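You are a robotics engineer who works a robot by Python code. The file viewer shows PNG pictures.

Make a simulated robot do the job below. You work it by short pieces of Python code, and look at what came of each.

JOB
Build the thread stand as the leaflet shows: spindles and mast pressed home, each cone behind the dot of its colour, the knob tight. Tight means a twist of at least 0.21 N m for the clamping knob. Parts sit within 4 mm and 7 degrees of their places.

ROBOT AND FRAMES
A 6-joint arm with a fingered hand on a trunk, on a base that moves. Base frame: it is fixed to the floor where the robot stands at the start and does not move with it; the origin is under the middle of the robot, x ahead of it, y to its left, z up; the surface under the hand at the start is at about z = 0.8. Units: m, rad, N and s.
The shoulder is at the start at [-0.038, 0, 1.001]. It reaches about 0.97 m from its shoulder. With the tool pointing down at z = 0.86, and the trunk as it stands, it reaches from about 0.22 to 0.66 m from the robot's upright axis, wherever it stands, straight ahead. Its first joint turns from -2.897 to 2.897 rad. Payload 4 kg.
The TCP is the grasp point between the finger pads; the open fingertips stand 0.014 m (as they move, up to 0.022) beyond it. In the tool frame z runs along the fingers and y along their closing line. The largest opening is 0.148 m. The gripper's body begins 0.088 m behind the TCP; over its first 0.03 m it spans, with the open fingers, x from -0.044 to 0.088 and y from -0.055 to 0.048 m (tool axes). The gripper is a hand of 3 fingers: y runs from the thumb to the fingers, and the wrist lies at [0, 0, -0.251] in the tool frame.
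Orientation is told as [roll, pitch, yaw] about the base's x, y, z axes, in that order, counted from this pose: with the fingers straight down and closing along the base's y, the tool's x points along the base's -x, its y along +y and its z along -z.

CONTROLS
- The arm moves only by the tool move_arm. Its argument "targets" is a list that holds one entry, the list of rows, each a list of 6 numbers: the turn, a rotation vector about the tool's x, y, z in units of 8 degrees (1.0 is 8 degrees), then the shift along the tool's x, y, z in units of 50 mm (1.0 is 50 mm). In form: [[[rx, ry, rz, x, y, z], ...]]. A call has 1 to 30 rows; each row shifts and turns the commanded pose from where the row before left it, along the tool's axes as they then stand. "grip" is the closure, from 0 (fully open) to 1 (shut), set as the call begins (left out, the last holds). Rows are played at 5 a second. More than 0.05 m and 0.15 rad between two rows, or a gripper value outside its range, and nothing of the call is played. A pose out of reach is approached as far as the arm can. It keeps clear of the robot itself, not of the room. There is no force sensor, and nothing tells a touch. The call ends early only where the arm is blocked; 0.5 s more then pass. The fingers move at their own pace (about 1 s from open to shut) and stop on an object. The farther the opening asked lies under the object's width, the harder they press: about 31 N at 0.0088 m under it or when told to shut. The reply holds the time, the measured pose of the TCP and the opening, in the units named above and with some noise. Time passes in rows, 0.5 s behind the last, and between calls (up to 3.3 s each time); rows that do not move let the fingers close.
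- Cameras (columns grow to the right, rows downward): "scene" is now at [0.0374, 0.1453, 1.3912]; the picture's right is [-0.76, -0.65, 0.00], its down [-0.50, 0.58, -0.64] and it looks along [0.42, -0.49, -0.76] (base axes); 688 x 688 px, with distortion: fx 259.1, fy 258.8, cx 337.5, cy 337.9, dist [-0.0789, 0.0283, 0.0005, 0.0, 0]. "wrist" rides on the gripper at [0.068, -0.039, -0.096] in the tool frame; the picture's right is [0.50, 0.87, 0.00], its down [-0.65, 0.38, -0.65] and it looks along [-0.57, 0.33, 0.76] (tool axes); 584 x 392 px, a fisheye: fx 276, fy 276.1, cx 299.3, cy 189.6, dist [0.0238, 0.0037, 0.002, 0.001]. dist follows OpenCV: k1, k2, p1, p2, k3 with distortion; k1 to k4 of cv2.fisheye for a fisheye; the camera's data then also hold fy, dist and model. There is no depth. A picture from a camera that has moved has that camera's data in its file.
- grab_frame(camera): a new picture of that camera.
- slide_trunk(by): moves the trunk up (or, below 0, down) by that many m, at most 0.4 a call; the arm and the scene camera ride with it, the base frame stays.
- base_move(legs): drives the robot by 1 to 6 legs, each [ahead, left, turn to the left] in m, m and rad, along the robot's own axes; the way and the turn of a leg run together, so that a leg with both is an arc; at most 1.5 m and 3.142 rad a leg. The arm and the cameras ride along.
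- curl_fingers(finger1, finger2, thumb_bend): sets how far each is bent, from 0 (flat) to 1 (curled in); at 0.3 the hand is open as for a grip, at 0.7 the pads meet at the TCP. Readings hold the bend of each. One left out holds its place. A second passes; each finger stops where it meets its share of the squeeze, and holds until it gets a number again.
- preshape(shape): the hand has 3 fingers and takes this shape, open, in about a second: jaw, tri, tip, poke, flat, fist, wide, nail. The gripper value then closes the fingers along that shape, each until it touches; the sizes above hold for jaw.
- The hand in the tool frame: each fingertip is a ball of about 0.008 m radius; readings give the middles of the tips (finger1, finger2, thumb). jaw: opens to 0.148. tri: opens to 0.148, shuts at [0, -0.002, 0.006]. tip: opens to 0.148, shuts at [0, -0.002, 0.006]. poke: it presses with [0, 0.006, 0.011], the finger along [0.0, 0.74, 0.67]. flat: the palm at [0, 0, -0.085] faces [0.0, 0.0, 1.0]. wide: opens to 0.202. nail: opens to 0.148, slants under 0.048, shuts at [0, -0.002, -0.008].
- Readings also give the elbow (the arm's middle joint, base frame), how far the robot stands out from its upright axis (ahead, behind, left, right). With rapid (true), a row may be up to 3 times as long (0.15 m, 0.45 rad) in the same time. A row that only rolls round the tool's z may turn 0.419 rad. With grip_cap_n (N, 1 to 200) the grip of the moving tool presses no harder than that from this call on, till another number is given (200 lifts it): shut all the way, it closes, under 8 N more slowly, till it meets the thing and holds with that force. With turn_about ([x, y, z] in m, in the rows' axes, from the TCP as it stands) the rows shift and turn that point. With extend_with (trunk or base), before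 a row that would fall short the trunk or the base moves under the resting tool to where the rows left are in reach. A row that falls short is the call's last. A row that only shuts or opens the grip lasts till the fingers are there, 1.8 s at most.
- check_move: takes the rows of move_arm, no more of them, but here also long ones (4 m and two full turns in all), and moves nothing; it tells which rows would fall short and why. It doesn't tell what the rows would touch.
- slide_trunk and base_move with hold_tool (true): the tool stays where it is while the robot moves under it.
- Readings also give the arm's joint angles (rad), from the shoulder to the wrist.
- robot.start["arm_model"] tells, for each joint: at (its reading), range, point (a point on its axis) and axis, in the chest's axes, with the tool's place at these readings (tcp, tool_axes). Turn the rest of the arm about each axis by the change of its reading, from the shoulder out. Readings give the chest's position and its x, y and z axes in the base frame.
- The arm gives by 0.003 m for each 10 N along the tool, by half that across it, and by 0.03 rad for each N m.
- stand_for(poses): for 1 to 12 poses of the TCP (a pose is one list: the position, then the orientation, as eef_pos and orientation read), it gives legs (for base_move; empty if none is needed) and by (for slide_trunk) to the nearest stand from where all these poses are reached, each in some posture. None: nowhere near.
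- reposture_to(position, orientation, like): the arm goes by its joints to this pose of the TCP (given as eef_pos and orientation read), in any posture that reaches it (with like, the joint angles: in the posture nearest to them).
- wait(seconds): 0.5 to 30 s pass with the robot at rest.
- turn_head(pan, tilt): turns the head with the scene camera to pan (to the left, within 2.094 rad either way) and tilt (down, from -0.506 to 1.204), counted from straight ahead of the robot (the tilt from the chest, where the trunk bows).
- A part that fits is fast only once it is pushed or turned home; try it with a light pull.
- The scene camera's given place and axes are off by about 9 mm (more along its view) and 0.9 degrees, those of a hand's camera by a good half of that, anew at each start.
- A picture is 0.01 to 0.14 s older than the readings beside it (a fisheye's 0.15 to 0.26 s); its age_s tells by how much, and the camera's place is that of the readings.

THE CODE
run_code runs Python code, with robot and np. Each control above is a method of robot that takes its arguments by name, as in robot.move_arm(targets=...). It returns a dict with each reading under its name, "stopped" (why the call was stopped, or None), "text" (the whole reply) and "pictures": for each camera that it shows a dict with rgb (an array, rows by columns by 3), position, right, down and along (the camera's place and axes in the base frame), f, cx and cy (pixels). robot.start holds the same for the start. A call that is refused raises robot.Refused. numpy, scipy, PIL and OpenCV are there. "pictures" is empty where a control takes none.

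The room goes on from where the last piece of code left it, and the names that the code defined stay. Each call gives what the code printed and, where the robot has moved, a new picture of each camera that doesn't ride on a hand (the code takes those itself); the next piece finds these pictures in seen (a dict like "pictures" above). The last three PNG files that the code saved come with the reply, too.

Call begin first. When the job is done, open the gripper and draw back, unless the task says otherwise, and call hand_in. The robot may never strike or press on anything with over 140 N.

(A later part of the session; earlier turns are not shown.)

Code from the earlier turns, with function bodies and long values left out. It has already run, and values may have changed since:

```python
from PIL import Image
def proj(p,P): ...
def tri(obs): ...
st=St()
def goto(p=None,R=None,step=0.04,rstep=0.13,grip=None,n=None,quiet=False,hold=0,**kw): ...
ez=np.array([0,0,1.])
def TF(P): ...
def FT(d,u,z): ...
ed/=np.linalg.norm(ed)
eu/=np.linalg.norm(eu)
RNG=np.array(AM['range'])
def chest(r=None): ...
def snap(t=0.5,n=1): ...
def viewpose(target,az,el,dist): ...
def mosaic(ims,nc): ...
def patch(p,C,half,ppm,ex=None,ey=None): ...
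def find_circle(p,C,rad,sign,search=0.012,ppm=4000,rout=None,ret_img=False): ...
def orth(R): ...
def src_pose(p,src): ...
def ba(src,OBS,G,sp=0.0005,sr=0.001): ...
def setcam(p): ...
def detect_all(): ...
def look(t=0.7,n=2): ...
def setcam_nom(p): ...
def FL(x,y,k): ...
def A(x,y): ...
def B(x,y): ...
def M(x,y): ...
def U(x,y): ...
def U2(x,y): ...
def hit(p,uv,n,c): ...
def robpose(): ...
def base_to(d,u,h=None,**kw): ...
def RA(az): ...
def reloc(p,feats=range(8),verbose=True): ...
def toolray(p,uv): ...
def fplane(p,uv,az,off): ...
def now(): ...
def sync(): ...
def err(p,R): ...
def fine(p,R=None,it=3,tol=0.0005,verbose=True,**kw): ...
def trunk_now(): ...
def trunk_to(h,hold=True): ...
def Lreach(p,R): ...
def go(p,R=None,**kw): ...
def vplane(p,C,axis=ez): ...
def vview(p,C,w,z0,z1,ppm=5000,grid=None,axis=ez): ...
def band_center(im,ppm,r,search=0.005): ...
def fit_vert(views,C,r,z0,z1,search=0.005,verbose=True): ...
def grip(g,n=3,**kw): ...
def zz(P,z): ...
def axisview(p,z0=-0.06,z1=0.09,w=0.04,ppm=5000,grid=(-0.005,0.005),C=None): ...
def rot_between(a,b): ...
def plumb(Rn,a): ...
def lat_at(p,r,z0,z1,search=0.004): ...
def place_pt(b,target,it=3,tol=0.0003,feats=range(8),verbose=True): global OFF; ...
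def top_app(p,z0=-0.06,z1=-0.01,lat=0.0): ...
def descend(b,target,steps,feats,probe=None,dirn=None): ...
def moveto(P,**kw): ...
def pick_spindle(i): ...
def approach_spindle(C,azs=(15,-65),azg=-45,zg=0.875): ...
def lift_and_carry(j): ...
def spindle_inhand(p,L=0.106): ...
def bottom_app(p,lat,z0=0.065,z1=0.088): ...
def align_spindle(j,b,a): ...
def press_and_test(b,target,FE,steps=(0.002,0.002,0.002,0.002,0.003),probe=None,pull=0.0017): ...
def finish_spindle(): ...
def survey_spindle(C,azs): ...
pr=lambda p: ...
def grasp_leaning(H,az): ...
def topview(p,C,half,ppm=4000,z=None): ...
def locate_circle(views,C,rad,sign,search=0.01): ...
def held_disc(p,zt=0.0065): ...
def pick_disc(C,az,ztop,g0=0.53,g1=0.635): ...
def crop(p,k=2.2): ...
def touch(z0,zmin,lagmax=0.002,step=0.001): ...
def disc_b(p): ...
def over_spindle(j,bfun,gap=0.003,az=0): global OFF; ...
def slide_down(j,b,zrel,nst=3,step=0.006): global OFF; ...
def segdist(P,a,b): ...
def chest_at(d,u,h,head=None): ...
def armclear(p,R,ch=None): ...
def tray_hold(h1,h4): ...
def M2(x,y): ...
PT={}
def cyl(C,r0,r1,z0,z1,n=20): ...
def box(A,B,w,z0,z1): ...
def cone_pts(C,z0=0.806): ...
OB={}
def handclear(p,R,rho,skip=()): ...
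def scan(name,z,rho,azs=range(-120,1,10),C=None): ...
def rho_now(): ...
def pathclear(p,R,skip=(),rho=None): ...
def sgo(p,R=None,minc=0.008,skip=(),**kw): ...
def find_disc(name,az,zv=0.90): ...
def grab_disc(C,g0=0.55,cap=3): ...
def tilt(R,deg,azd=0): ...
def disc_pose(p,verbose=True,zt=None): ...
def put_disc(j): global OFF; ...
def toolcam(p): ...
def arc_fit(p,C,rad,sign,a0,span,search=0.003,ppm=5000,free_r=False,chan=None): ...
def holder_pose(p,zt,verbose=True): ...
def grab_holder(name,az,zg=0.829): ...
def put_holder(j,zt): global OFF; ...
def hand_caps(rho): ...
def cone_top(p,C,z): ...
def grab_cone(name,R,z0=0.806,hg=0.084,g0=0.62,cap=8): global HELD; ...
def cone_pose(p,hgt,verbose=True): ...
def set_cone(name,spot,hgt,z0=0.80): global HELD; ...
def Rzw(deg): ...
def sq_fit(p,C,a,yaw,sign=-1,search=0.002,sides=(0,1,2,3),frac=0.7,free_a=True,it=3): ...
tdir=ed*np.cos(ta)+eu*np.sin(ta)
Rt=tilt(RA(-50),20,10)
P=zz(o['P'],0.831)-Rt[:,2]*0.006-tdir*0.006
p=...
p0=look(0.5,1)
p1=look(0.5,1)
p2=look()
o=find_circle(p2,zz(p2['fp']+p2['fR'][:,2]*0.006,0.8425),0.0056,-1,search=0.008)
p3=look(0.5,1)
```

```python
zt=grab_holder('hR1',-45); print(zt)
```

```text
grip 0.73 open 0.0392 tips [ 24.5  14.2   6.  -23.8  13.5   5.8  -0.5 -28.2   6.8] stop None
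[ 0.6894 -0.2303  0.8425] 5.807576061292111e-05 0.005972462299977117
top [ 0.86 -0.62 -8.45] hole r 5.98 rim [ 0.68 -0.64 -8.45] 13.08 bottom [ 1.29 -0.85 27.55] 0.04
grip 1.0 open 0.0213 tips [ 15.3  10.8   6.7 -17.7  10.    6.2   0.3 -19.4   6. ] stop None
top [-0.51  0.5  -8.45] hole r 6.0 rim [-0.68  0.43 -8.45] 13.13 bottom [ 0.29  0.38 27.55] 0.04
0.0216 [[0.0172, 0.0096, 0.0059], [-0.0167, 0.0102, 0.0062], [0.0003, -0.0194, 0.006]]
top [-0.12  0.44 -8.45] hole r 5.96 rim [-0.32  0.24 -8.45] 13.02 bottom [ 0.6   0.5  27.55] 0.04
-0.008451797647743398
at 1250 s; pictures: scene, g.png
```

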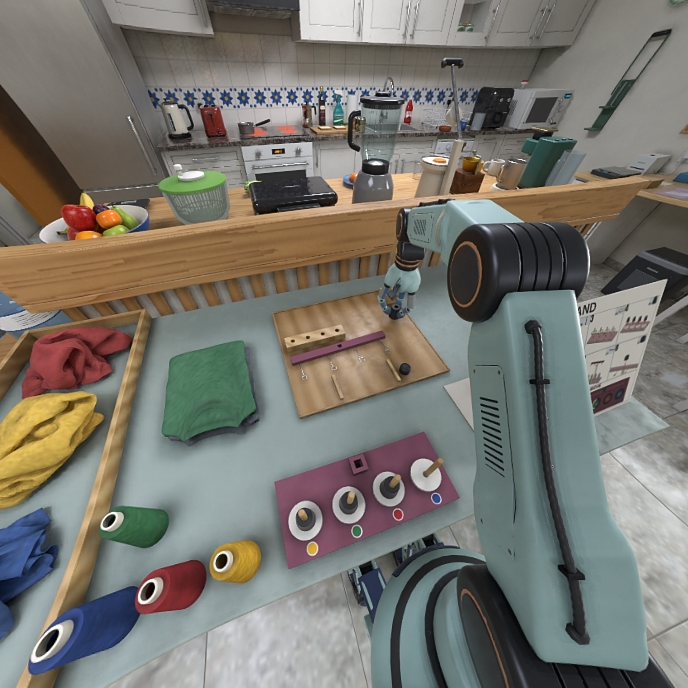

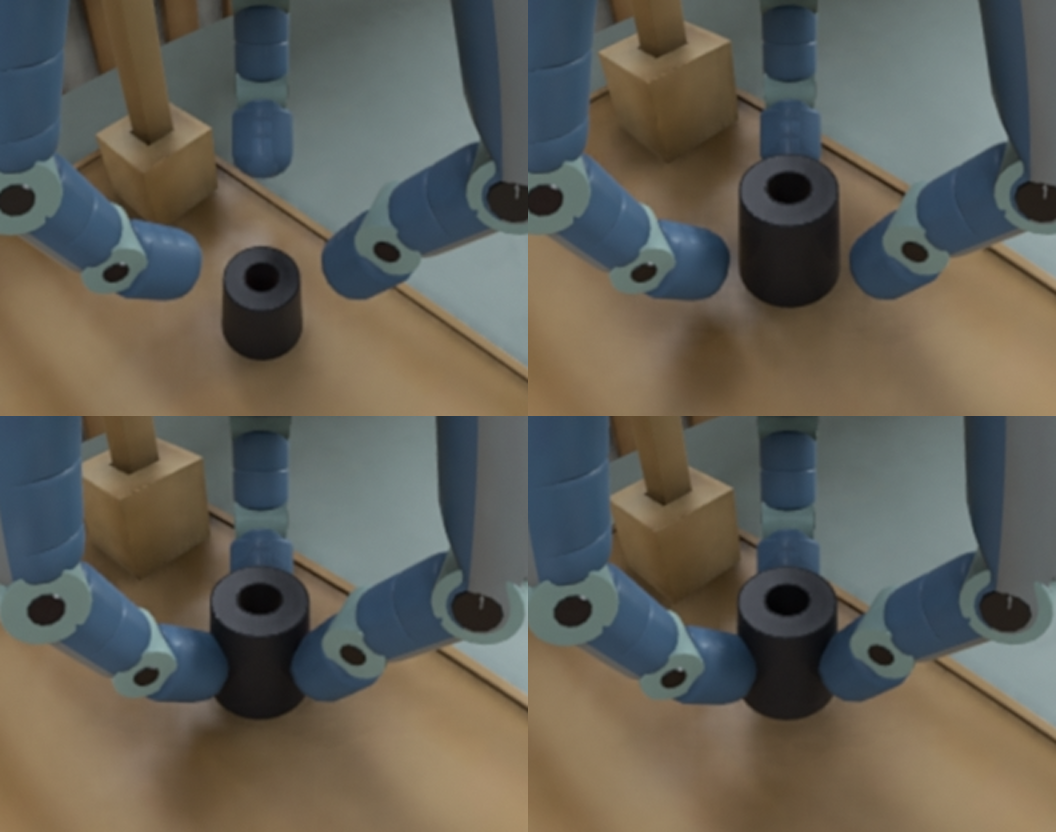

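```python
sgo(FT(0.68,-0.22,0.90),step=0.02,minc=0.0)
sgo(FT(0.62,-0.12,0.985),RA(-20))
sgo(FT(0.48,-0.08,0.985),RA(0))
base_to(0.015,-0.04)
put_holder(3,zt)
```

```text
base (array([ 0.0191, -0.04  ]), -0.395) stop None t 1255.0 tcp [ 0.3823 -0.0426  0.9831]
top [-0.38  0.96 -8.45] hole r 5.92 rim [-0.45  1.13 -8.45] 13.43 bottom [-0.02  0.64 27.55] 0.03
 e [ 2.93 -1.13  7.9 ]
 e [0.25 0.57 0.07]
top [-1.22  0.93 -8.45] hole r 5.9 rim [-1.3   1.14 -8.45] 13.37 bottom [-0.27  0.93 27.55] 0.09
  e [-0.8  0.5 70.1] True
  e [ 0.2  0.2 45.9] True
  e [ 0.1  0.2 23.5] True
  end e [-0.2 -0.6 -0.3] lag [ 0.8 -1.1  0.2] True
grip 0.7 open 0.0437 tips [ 27.   15.    6.4 -26.2  15.5   6.1  -0.5 -30.2   6.3] stop None
at 1272 s; pictures: scene, m.png
```

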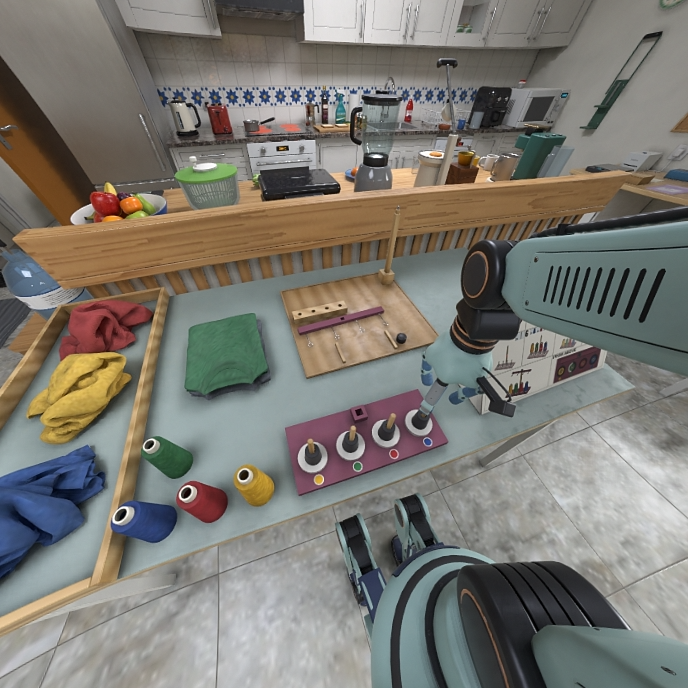

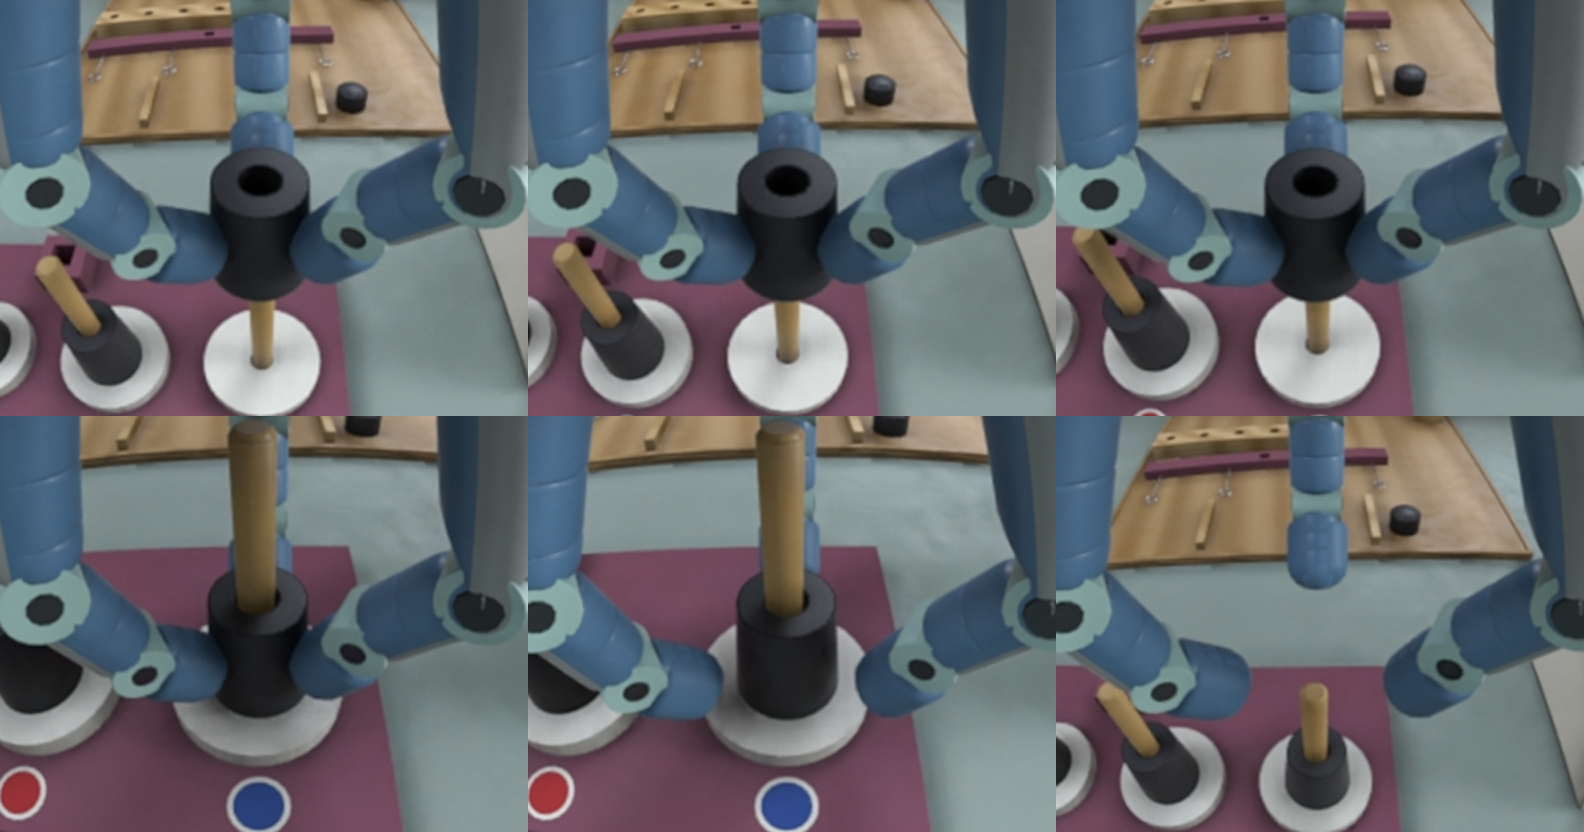

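```python
sgo(zz(st.p,0.985),minc=0.0)
sgo(FT(0.42,-0.05,0.985),RA(-15))
base_to(0.09,-0.03)
grip(0.5,n=2,grip_cap_n=200)
KV=[]
for (d,u,z,az) in [(0.51,-0.176,0.88,-15),(0.53,-0.176,0.87,-75),(0.49,-0.16,0.86,-45)]:
    print(armclear(FT(d,u,z),RA(az)))
    sgo(FT(d,u,z),RA(az),minc=0.01); KV.append(look())
Image.fromarray(mosaic([crop(p,1.7) for p in KV],3)).save('w.png')
Image.fromarray(mosaic([topview(p,FT(0.51,-0.17,0.824),0.045,ppm=6000) for p in KV],3)).save('m.png')
```

```text
base (array([ 0.0855, -0.0293]), -0.404) stop None t 1274.8 tcp [ 0.493  -0.0427  0.9863]
grip 0.5 open 0.0736 tips [ 39.1  22.4   6.4 -39.3  22.8   6.1  -0.7 -44.9   5.9] stop None
('L 0.506 e 0.0000 clear 0.071', array([ 0.34,  0.19,  0.  ,  1.8 ,  0.09,  0.95, -1.17]))
('L 0.522 e 0.0000 clear 0.088', array([ 0.33,  0.25,  0.  ,  1.75,  0.08,  0.95, -0.11]))
('L 0.478 e 0.0000 clear 0.066', array([ 0.32,  0.16,  0.  ,  1.91,  0.09,  0.87, -0.63]))
at 1283 s; pictures: scene, w.png, m.png
```

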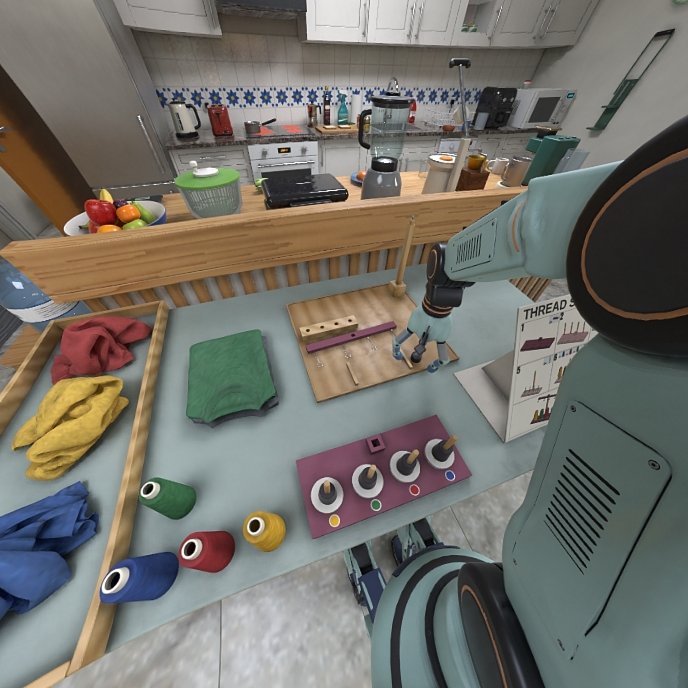

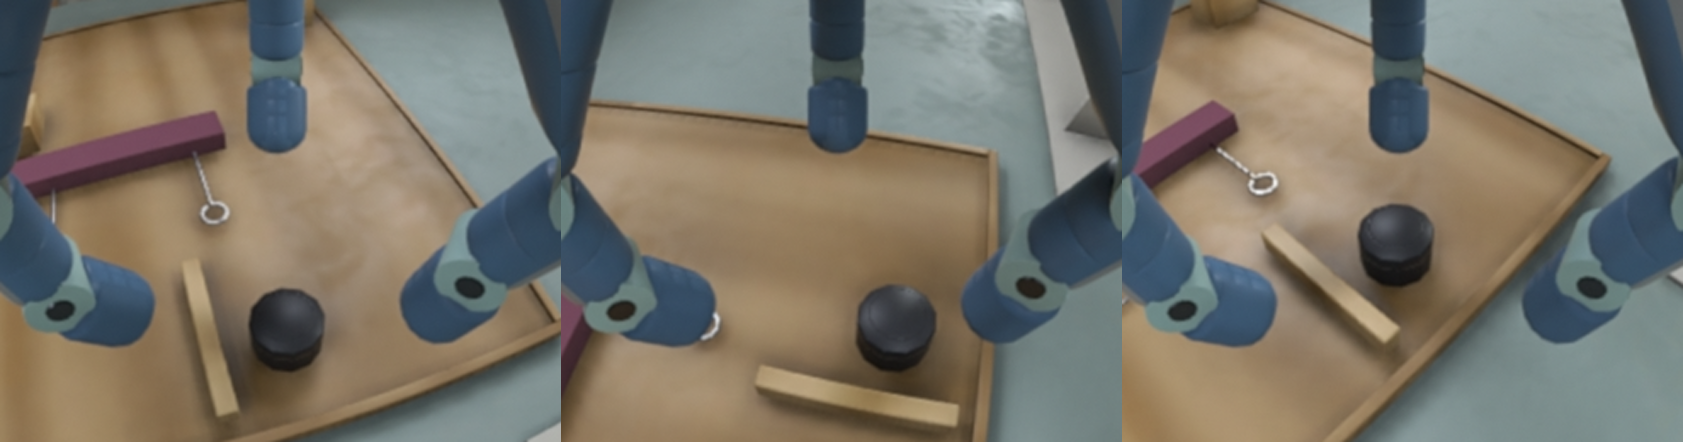

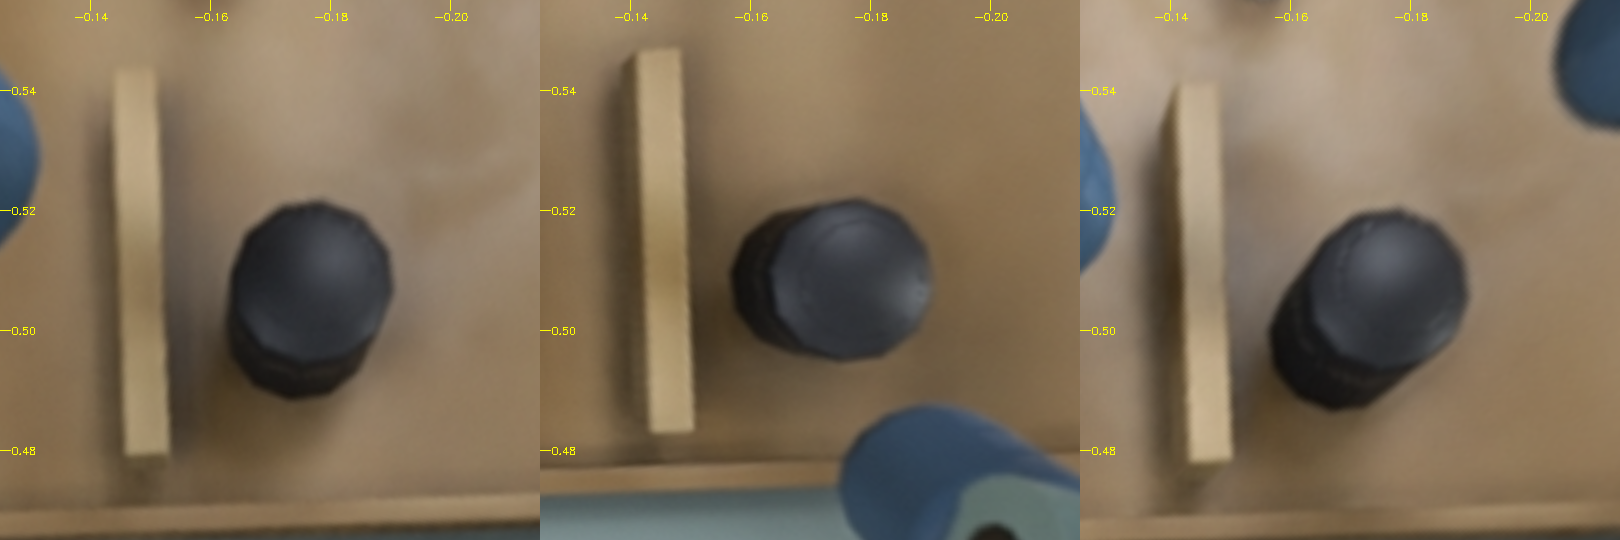

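```python
PT['knob']=FT(0.5083,-0.177,0.823)
OB['strip']=box(FT(0.484,-0.1515,0),FT(0.548,-0.1495,0),0.007,0.806,0.816)
print(OB['rim'][:,2].max(), RNG)
scan('knob',0.824,0.025,azs=range(-120,1,10))
p=KV[2]; Image.fromarray(np.hstack([vview(p,PT['knob'],0.05,0.795,0.845,ppm=9000,grid=(-0.0135,0,0.0135)) for p in KV])).save('m.png')
```

```text
0.809 [[-2.8623  2.8623]
 [-1.4661  2.0595]
 [ 0.      0.    ]
 [ 0.0349  2.5656]
 [-2.8623  2.8623]
 [-2.0071  2.0071]
 [-3.002   3.002 ]]
knob [(-120, -0.0068, 'strip'), (-110, -0.0053, 'strip'), (-100, -0.0027, 'strip'), (-90, 0.0006, 'strip'), (-80, -0.0016, 'strip'), (-70, -0.0044, 'strip'), (-60, -0.0063, 'strip'), (-50, -0.0067, 'strip'), (-40, -0.0059, 'strip'), (-30, -0.0061, 'strip'), (-20, -0.0063, 'strip'), (-10, -0.0067, 'strip'), (0, -0.0068, 'strip')]
at 1283 s; pictures: m.png
```

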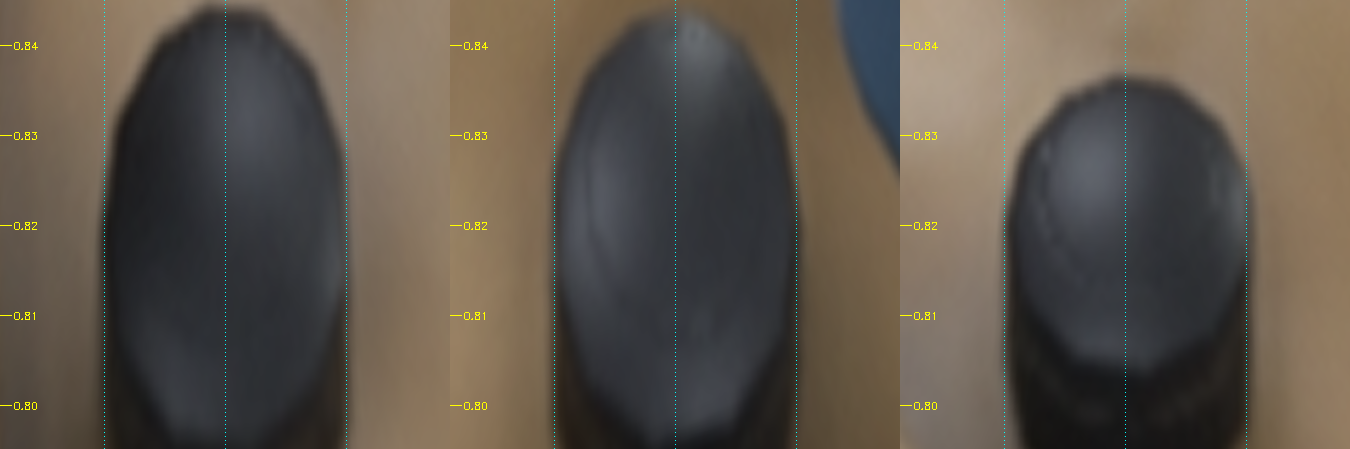

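```python
def knob_top(p,C,z,r=0.0132):
    """fit the far half of the knob's top outline"""
    v=zz(C,z)-p['position']; a0=np.arctan2(v[1],v[0])
    return arc_fit(p,zz(C,z),r,0,a0,np.radians(100),search=0.004)
OB['strip']=box(FT(0.484,-0.150,0),FT(0.548,-0.148,0),0.007,0.806,0.816)
grip(0.75,n=2)
Rk=RA(-88)
sgo(zz(PT['knob'],0.86),Rk,skip=('knob',)); fine(zz(PT['knob'],0.86),it=1)
p=look(); C,r,e=knob_top(p,PT['knob'],0.823); print(TF(C),e)
P=zz(C,0.8235); print(pathclear(P,Rk,('knob',)))
moveto(zz(C,0.84),step=0.01); moveto(P,step=0.006); fine(P,it=1)
p0=look()
grip(1.0,n=6,grip_cap_n=5); p1=look(0.5,1); zg=p1['fp'][2]
go(st.p+ez*0.02,step=0.005,quiet=True); p2=look(); print(st.r['opening'],st.r['fingertips'],zg)
Image.fromarray(mosaic([crop(x,2) for x in (p,p0,p1,p2)],2)).save('g.png')
```

```text
grip 0.75 open 0.0366 tips [ 22.2  13.2   6.4 -22.1  13.1   4.6  -0.2 -25.8   6.2] stop None
fine it 0 err [ 1.08 -0.51  0.48] [-0.0017  0.0022  0.002 ]
[ 0.5085 -0.1771  0.823 ] 0.00022409954525791606
(0.0017, 'strip')
fine it 0 err [-1.32 -1.19  0.49] [-0.0019  0.0042  0.0026]
grip 1.0 open 0.0243 tips [ 17.8  10.2   5.3 -18.5  10.7   5.9  -0.6 -18.6   6.6] stop None
0.0259 [[0.0164, 0.0098, 0.0047], [-0.0172, 0.01, 0.0051], [0.0, -0.0189, 0.005]] 0.8239901341664292
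at 1295 s; pictures: scene, g.png
```

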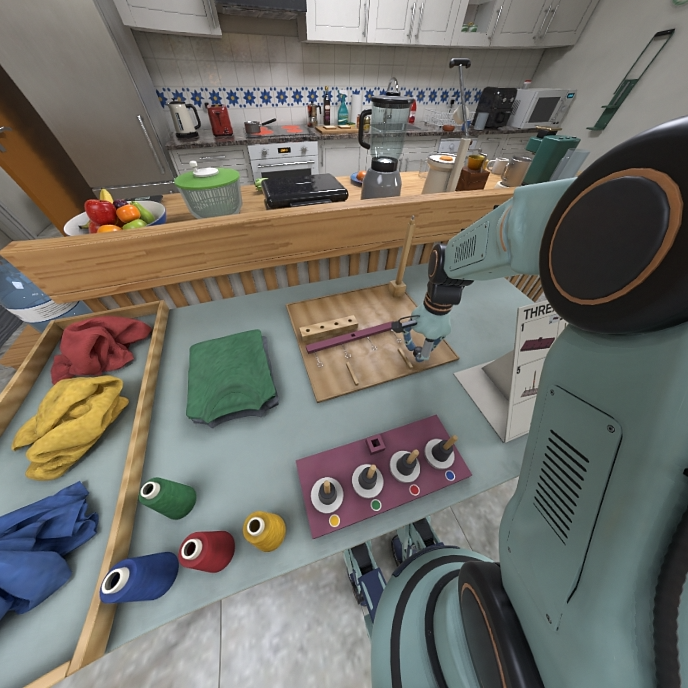

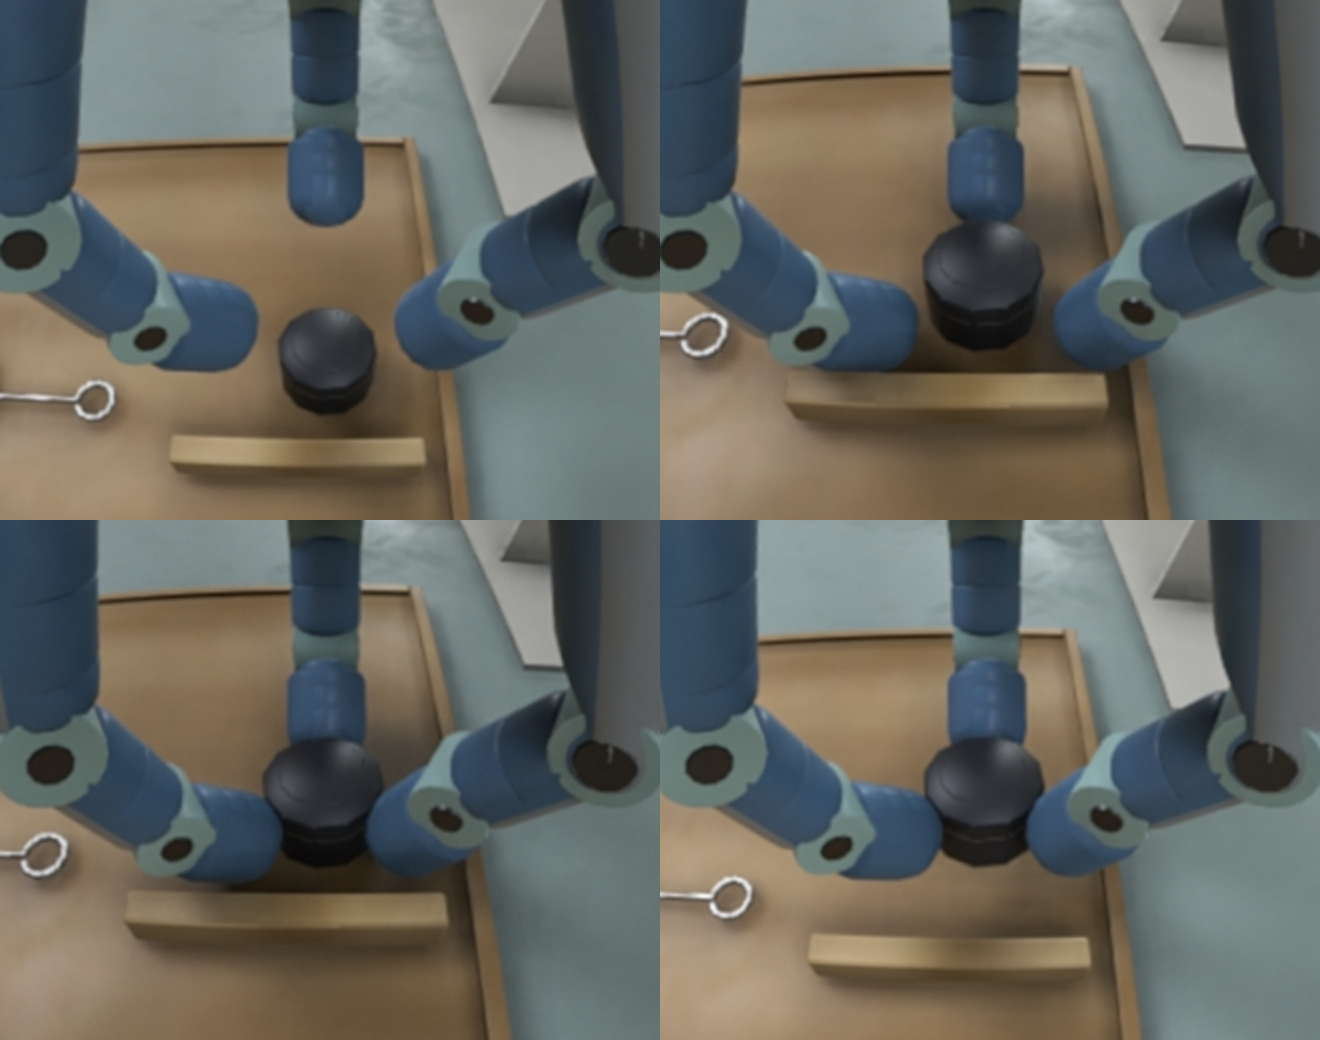

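```python
OB.pop('knob',None)
OB['plate']=box(FT(0.28,-0.145,0),FT(0.276,0.178,0),0.14,0.81,0.816)
best=[]
for d,u in [(0.335,0.29),(0.34,0.27),(0.34,0.24),(0.345,0.225)]:
    for az in range(-120,91,15):
        best.append((handclear(FT(d,u,0.818),RA(az),0.026),d,u,az))
best.sort(key=lambda x:-x[0][0]); print(best[:8])
sgo(zz(st.p,0.99),minc=0.0)
sgo(FT(0.46,0.1,0.99),RA(-75))
```

```text
[((0.0353, 'green'), 0.34, 0.27, -120), ((0.0258, 'yellow'), 0.34, 0.24, 90), ((0.0213, 'plate'), 0.345, 0.225, 75), ((0.0202, 'yellow'), 0.335, 0.29, 60), ((0.019, 'green'), 0.34, 0.27, -105), ((0.0187, 'red'), 0.335, 0.29, -60), ((0.0182, 'plate'), 0.345, 0.225, 90), ((0.0181, 'plate'), 0.34, 0.24, -120)]
at 1299 s; pictures: scene
```

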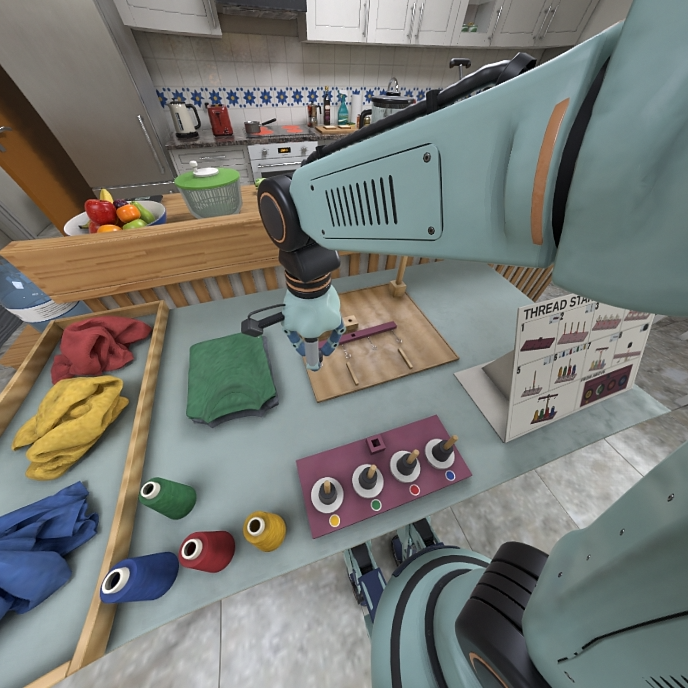

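```python
base_to(0.04,0.06)
spot=FT(0.335,0.265,0.8); Rs=RA(-118)
print(handclear(zz(spot,0.818),Rs,0.026),armclear(zz(spot,0.818),Rs))
sgo(zz(spot,0.99),Rs); sgo(zz(spot,0.835),Rs,step=0.03); p0=look(0.5,1)
moveto(zz(spot,0.8175),step=0.004); p1=look(0.5,1); print('lag',TF(p1['fp']-st.p),TF(p1['fp']))
grip(0.72,n=3); p2=look()
sgo(st.p+ez*0.04,step=0.012,minc=0.0); p3=look(); C,r,e=knob_top(p3,spot,0.817); print(TF(C),e)
PT['knob']=C; OB['knob']=cyl(C,0.0138,0.0138,0.8,0.818)
Image.fromarray(mosaic([crop(x,1.4) for x in (p0,p1,p2,p3)],4)).save('g.png')
```

```text
base (array([0.0421, 0.0601]), -0.397) stop None t 1300.4 tcp [0.4132 0.1926 0.9894]
(0.0337, 'red') ('L 0.398 e 0.0000 clear 0.082', array([-0.59,  0.11,  0.  ,  2.19, -0.19,  0.68,  1.75]))
lag [0.0002 0.0007 0.0004] [0.3357 0.2646 0.8174]
grip 0.72 open 0.0416 tips [ 24.6  15.1   6.2 -24.8  14.3   6.1  -0.2 -28.3   5.8] stop None
[0.3359 0.2647 0.817 ] 0.0002023537853704147
at 1311 s; pictures: scene, g.png
```

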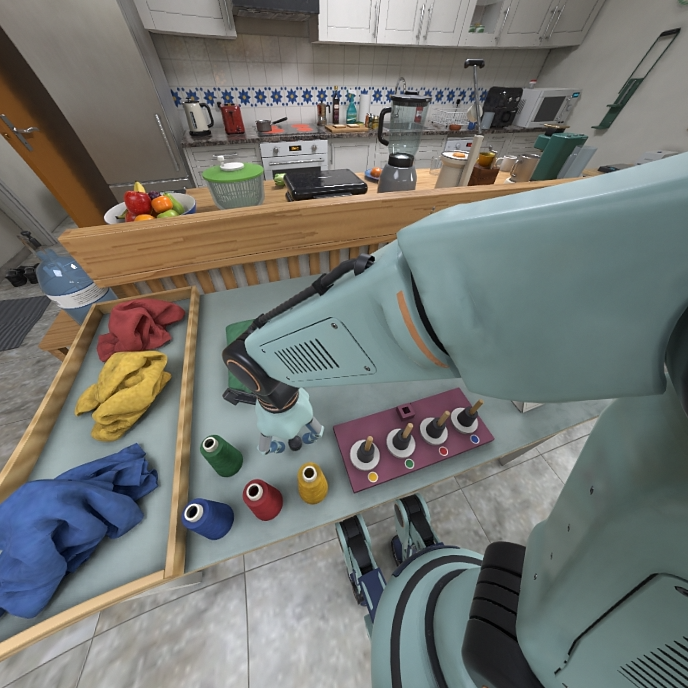

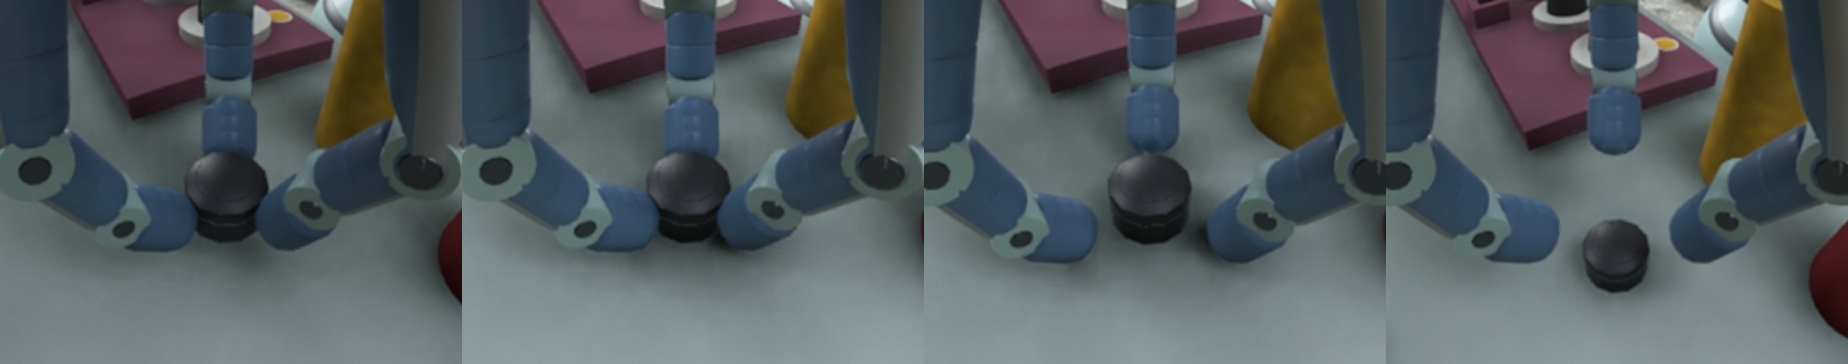

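```python
sgo(zz(st.p,0.99))
sgo(FT(0.45,0.10,0.99),RA(-60))
base_to(0.09,-0.03)
grip(0.5,n=2)
BV=[]
for (d,u,z,az) in [(0.63,-0.04,0.89,0),(0.6266,-0.04,0.88,-58),(0.6266,-0.04,0.88,62)]:
    sgo(FT(d,u,z),RA(az),minc=0.01); BV.append(look())
ob=[]
for p in BV:
    C,a,yw,e=sq_fit(p,FT(0.6266,-0.04,0.8185),0.005,0.07,search=0.003); ob.append((p,proj(p,C)[0])); print(TF(C),round(2*a*1000,2),round(np.degrees(yw),2),round(e*1000,3))
X,e=tri(ob); print(TF(X),e)
Image.fromarray(mosaic([p['rgb'][::-1,::-1] for p in BV],3)).save('w.png')
Image.fromarray(mosaic([topview(p,X,0.06,ppm=4500) for p in BV],3)).save('m.png')
```

```text
base (array([ 0.0918, -0.0275]), -0.391) stop None t 1315.7 tcp [0.4989 0.0102 0.9894]
grip 0.5 open 0.073 tips [ 38.8  22.1   6.3 -38.4  21.7   6.2   0.1 -44.8   5.8] stop None
[ 0.6276 -0.0395  0.8185] 10.26 4.66 0.046
[ 0.6268 -0.0394  0.8185] 10.39 4.17 0.025
[ 0.6268 -0.0393  0.8185] 10.33 4.15 0.049
[ 0.6269 -0.0394  0.8189] [array([ 0.1, -0.6]), array([0.1, 0.4]), array([-0.2,  0.2])]
at 1328 s; pictures: scene, w.png, m.png
```

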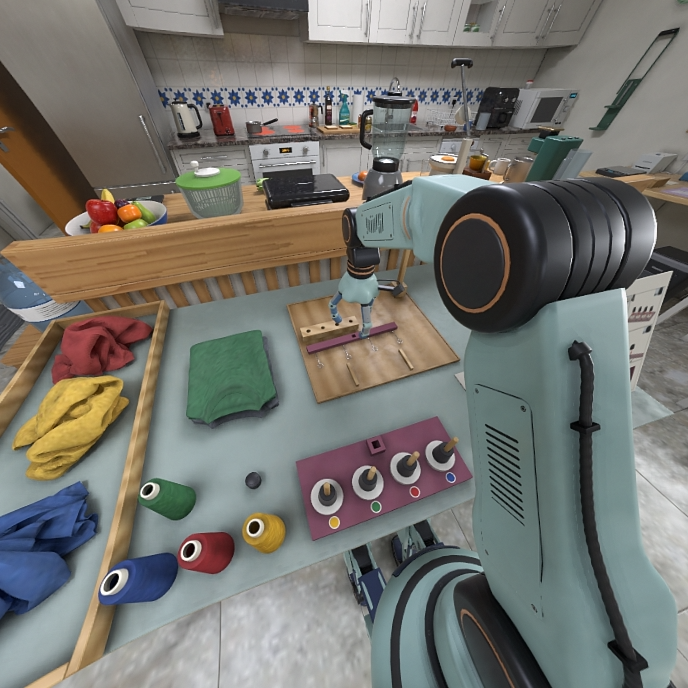

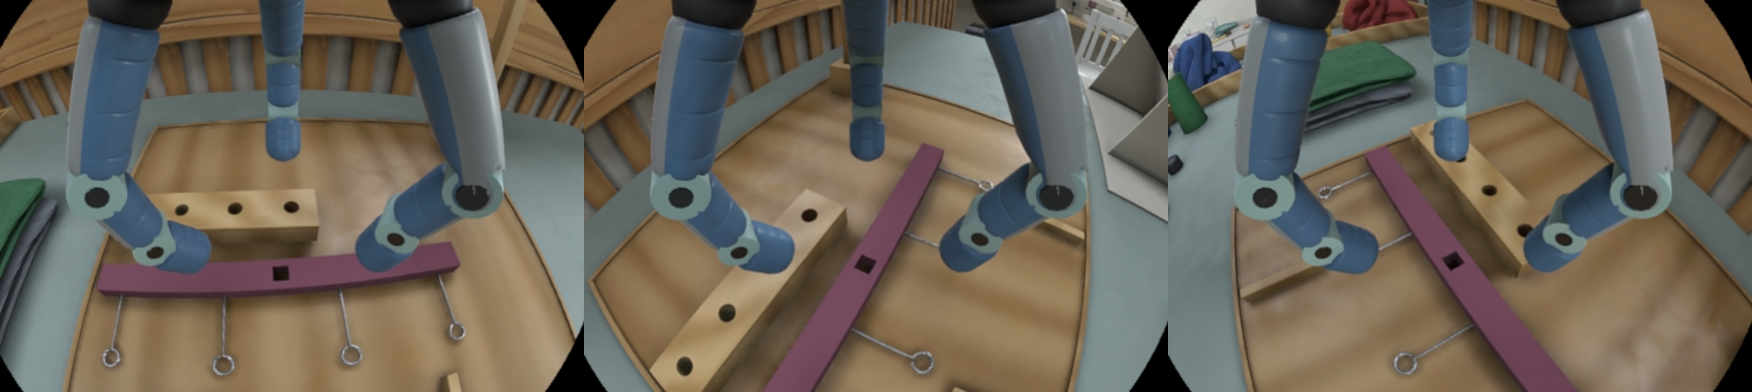

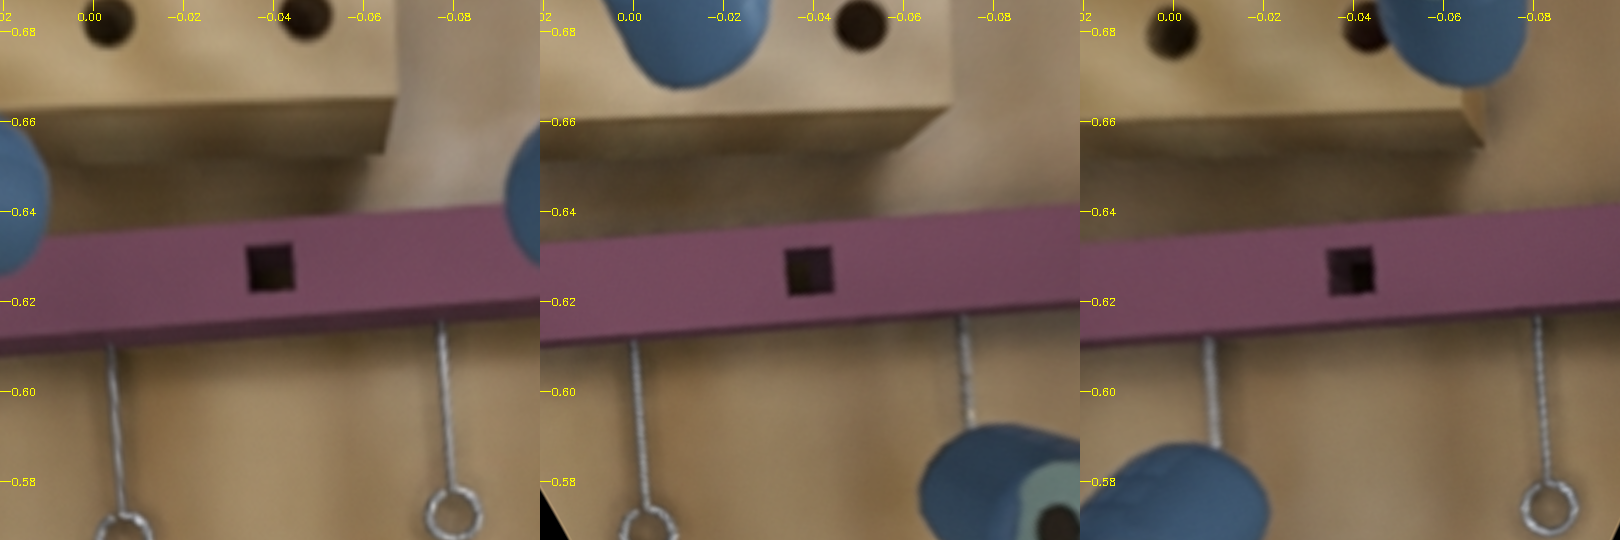

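```python
BH=X.copy(); byaw=np.radians(4.3)
def tdirs(y): return ed*np.cos(y)+eu*np.sin(y), eu*np.cos(y)-ed*np.sin(y)
def bar_pts(H,y,zb):
    a,b=tdirs(y); P=[box(H-b*0.135,H+b*0.135,0.0215,zb,zb+0.012)]
    for t in (-0.117,-0.039,0.039,0.117):
        P.append(box(H+b*t-a*0.01,H+b*t-a*0.052,0.002,zb+0.005,zb+0.007)); P.append(cyl(H+b*t-a*0.058,0.007,0.007,zb+0.005,zb+0.007))
    return np.vstack(P)
OB['bar']=bar_pts(BH,byaw,0.806)
print(np.array([TF(x) for x in OB['rack']]).min(0),np.array([TF(x) for x in OB['rack']]).max(0))
a_,b_=tdirs(byaw)
for rho in (0.028,0.030,0.032):
    for off in (0.005,0.0065,0.008):
        P=zz(BH+a_*off,0.8215)
        print(rho,off,handclear(P,RA(-55.7),rho,('bar',)),handclear(P,RA(-55.7),rho,[k for k in OB if k!='bar']))
```

```text
[ 0.653  -0.0694  0.806 ] [0.6968 0.1005 0.826 ]
0.028 0.005 (-0.0043, 'rack') (-0.0006, 'bar')
0.028 0.0065 (-0.0057, 'rack') (0.0009, 'bar')
0.028 0.008 (-0.0071, 'rack') (0.0004, 'bar')
0.03 0.005 (-0.0048, 'rack') (0.0005, 'bar')
0.03 0.0065 (-0.0062, 'rack') (0.002, 'bar')
0.03 0.008 (-0.0076, 'rack') (0.0023, 'bar')
0.032 0.005 (-0.005, 'rack') (0.0014, 'bar')
0.032 0.0065 (-0.0063, 'rack') (0.0028, 'bar')
0.032 0.008 (-0.0075, 'rack') (0.0043, 'bar')
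at 1328 s; pictures: none, as the robot has not moved
```

```python
Rb=RA(-55.7); P=zz(BH+a_*0.0058-b_*0.078,0.8215)
print(handclear(P,Rb,0.032,('bar',)),handclear(P,Rb,0.032,[k for k in OB if k!='bar']))
grip(0.66,n=2)
sgo(zz(P,0.87),Rb); fine(zz(P,0.87),it=1)
moveto(zz(P,0.835),step=0.012); fine(zz(P,0.835),it=1); moveto(P,step=0.005); p0=look(); print(TF(p0['fp']-P))
grip(1.0,n=6,grip_cap_n=8); p1=look(0.5,1); zg=p1['fp'][2]
go(st.p+ez*0.02,step=0.004,quiet=True); p2=look(); print(st.r['opening'],st.r['fingertips'],zg)
Image.fromarray(mosaic([x['rgb'][::-1,::-1] for x in (p0,p1,p2)],3)).save('g.png')
```

```text
(-0.0018, 'rack') (0.0022, 'bar')
grip 0.66 open 0.0493 tips [ 27.7  15.8   5.9 -28.1  16.    6.6   0.  -32.5   6.3] stop None
fine it 0 err [ 1.18 -0.43  0.52] [-0.0014  0.0012 -0.0011]
fine it 0 err [-0.21  1.85  0.11] [-0.001   0.0043  0.0002]
[ 0.001  -0.0001  0.002 ]
grip 1.0 open 0.0269 tips [ 12.5  10.    3.3 -10.7  10.6   3.9  -0.3 -23.    5.2] stop None
0.0269 [[0.0103, 0.0101, 0.0018], [-0.0101, 0.0109, 0.0037], [-0.0003, -0.023, 0.0052]] 0.8223469033322605
at 1341 s; pictures: scene, g.png
```

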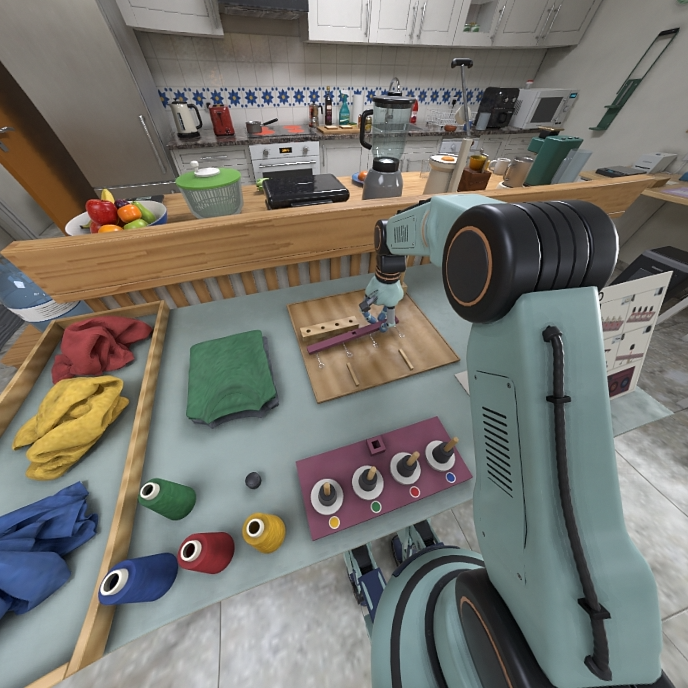

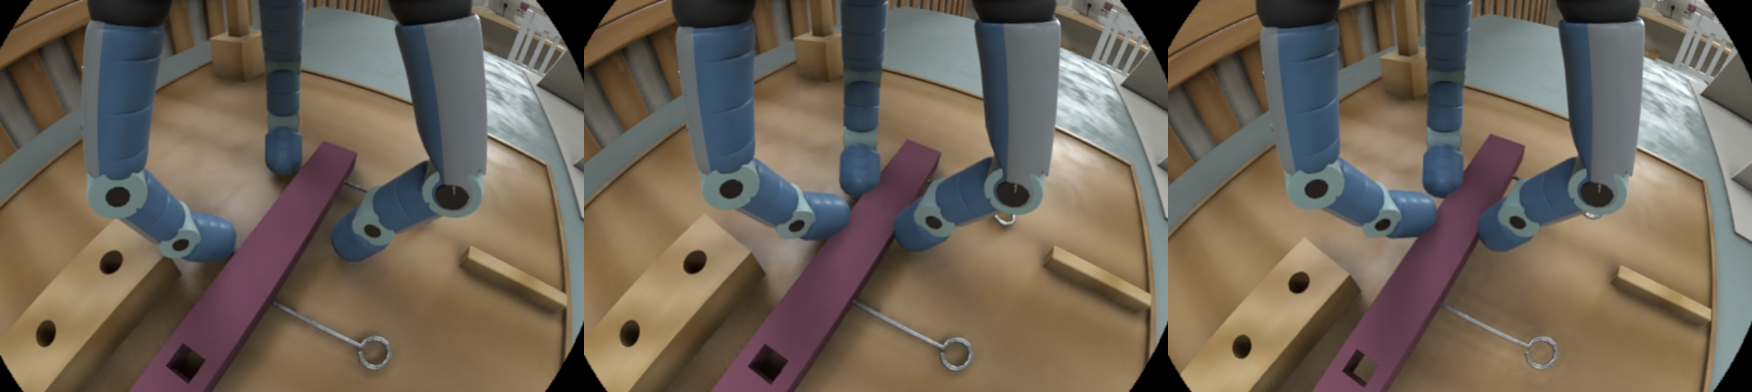

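```python
go(st.p-ez*0.012,step=0.004,quiet=True)
go(st.p-a_*0.016,step=0.004,quiet=True)
moveto(zz(now()[0],0.822),step=0.003); p0=look(0.5,1); print(st.r['fingertips'])
grip(0.64,n=4); p1=look(0.5,1)
go(st.p+ez*0.05,step=0.012,quiet=True)
sgo(FT(0.615,-0.04,0.88),Rb); p2=look()
Image.fromarray(mosaic([x['rgb'][::-1,::-1] for x in (p0,p1,p2)],3)).save('g.png')
Image.fromarray(topview(p2,FT(0.615,-0.04,0.8185),0.09,ppm=4000)).save('m.png')
```

```text
[[0.0103, 0.0101, 0.0018], [-0.0085, 0.0093, 0.0025], [-0.0003, -0.023, 0.0052]]
grip 0.64 open 0.0537 tips [ 30.8  16.6   6.2 -29.9  17.3   6.1   0.1 -35.1   6.1] stop None
at 1349 s; pictures: scene, g.png, m.png
```

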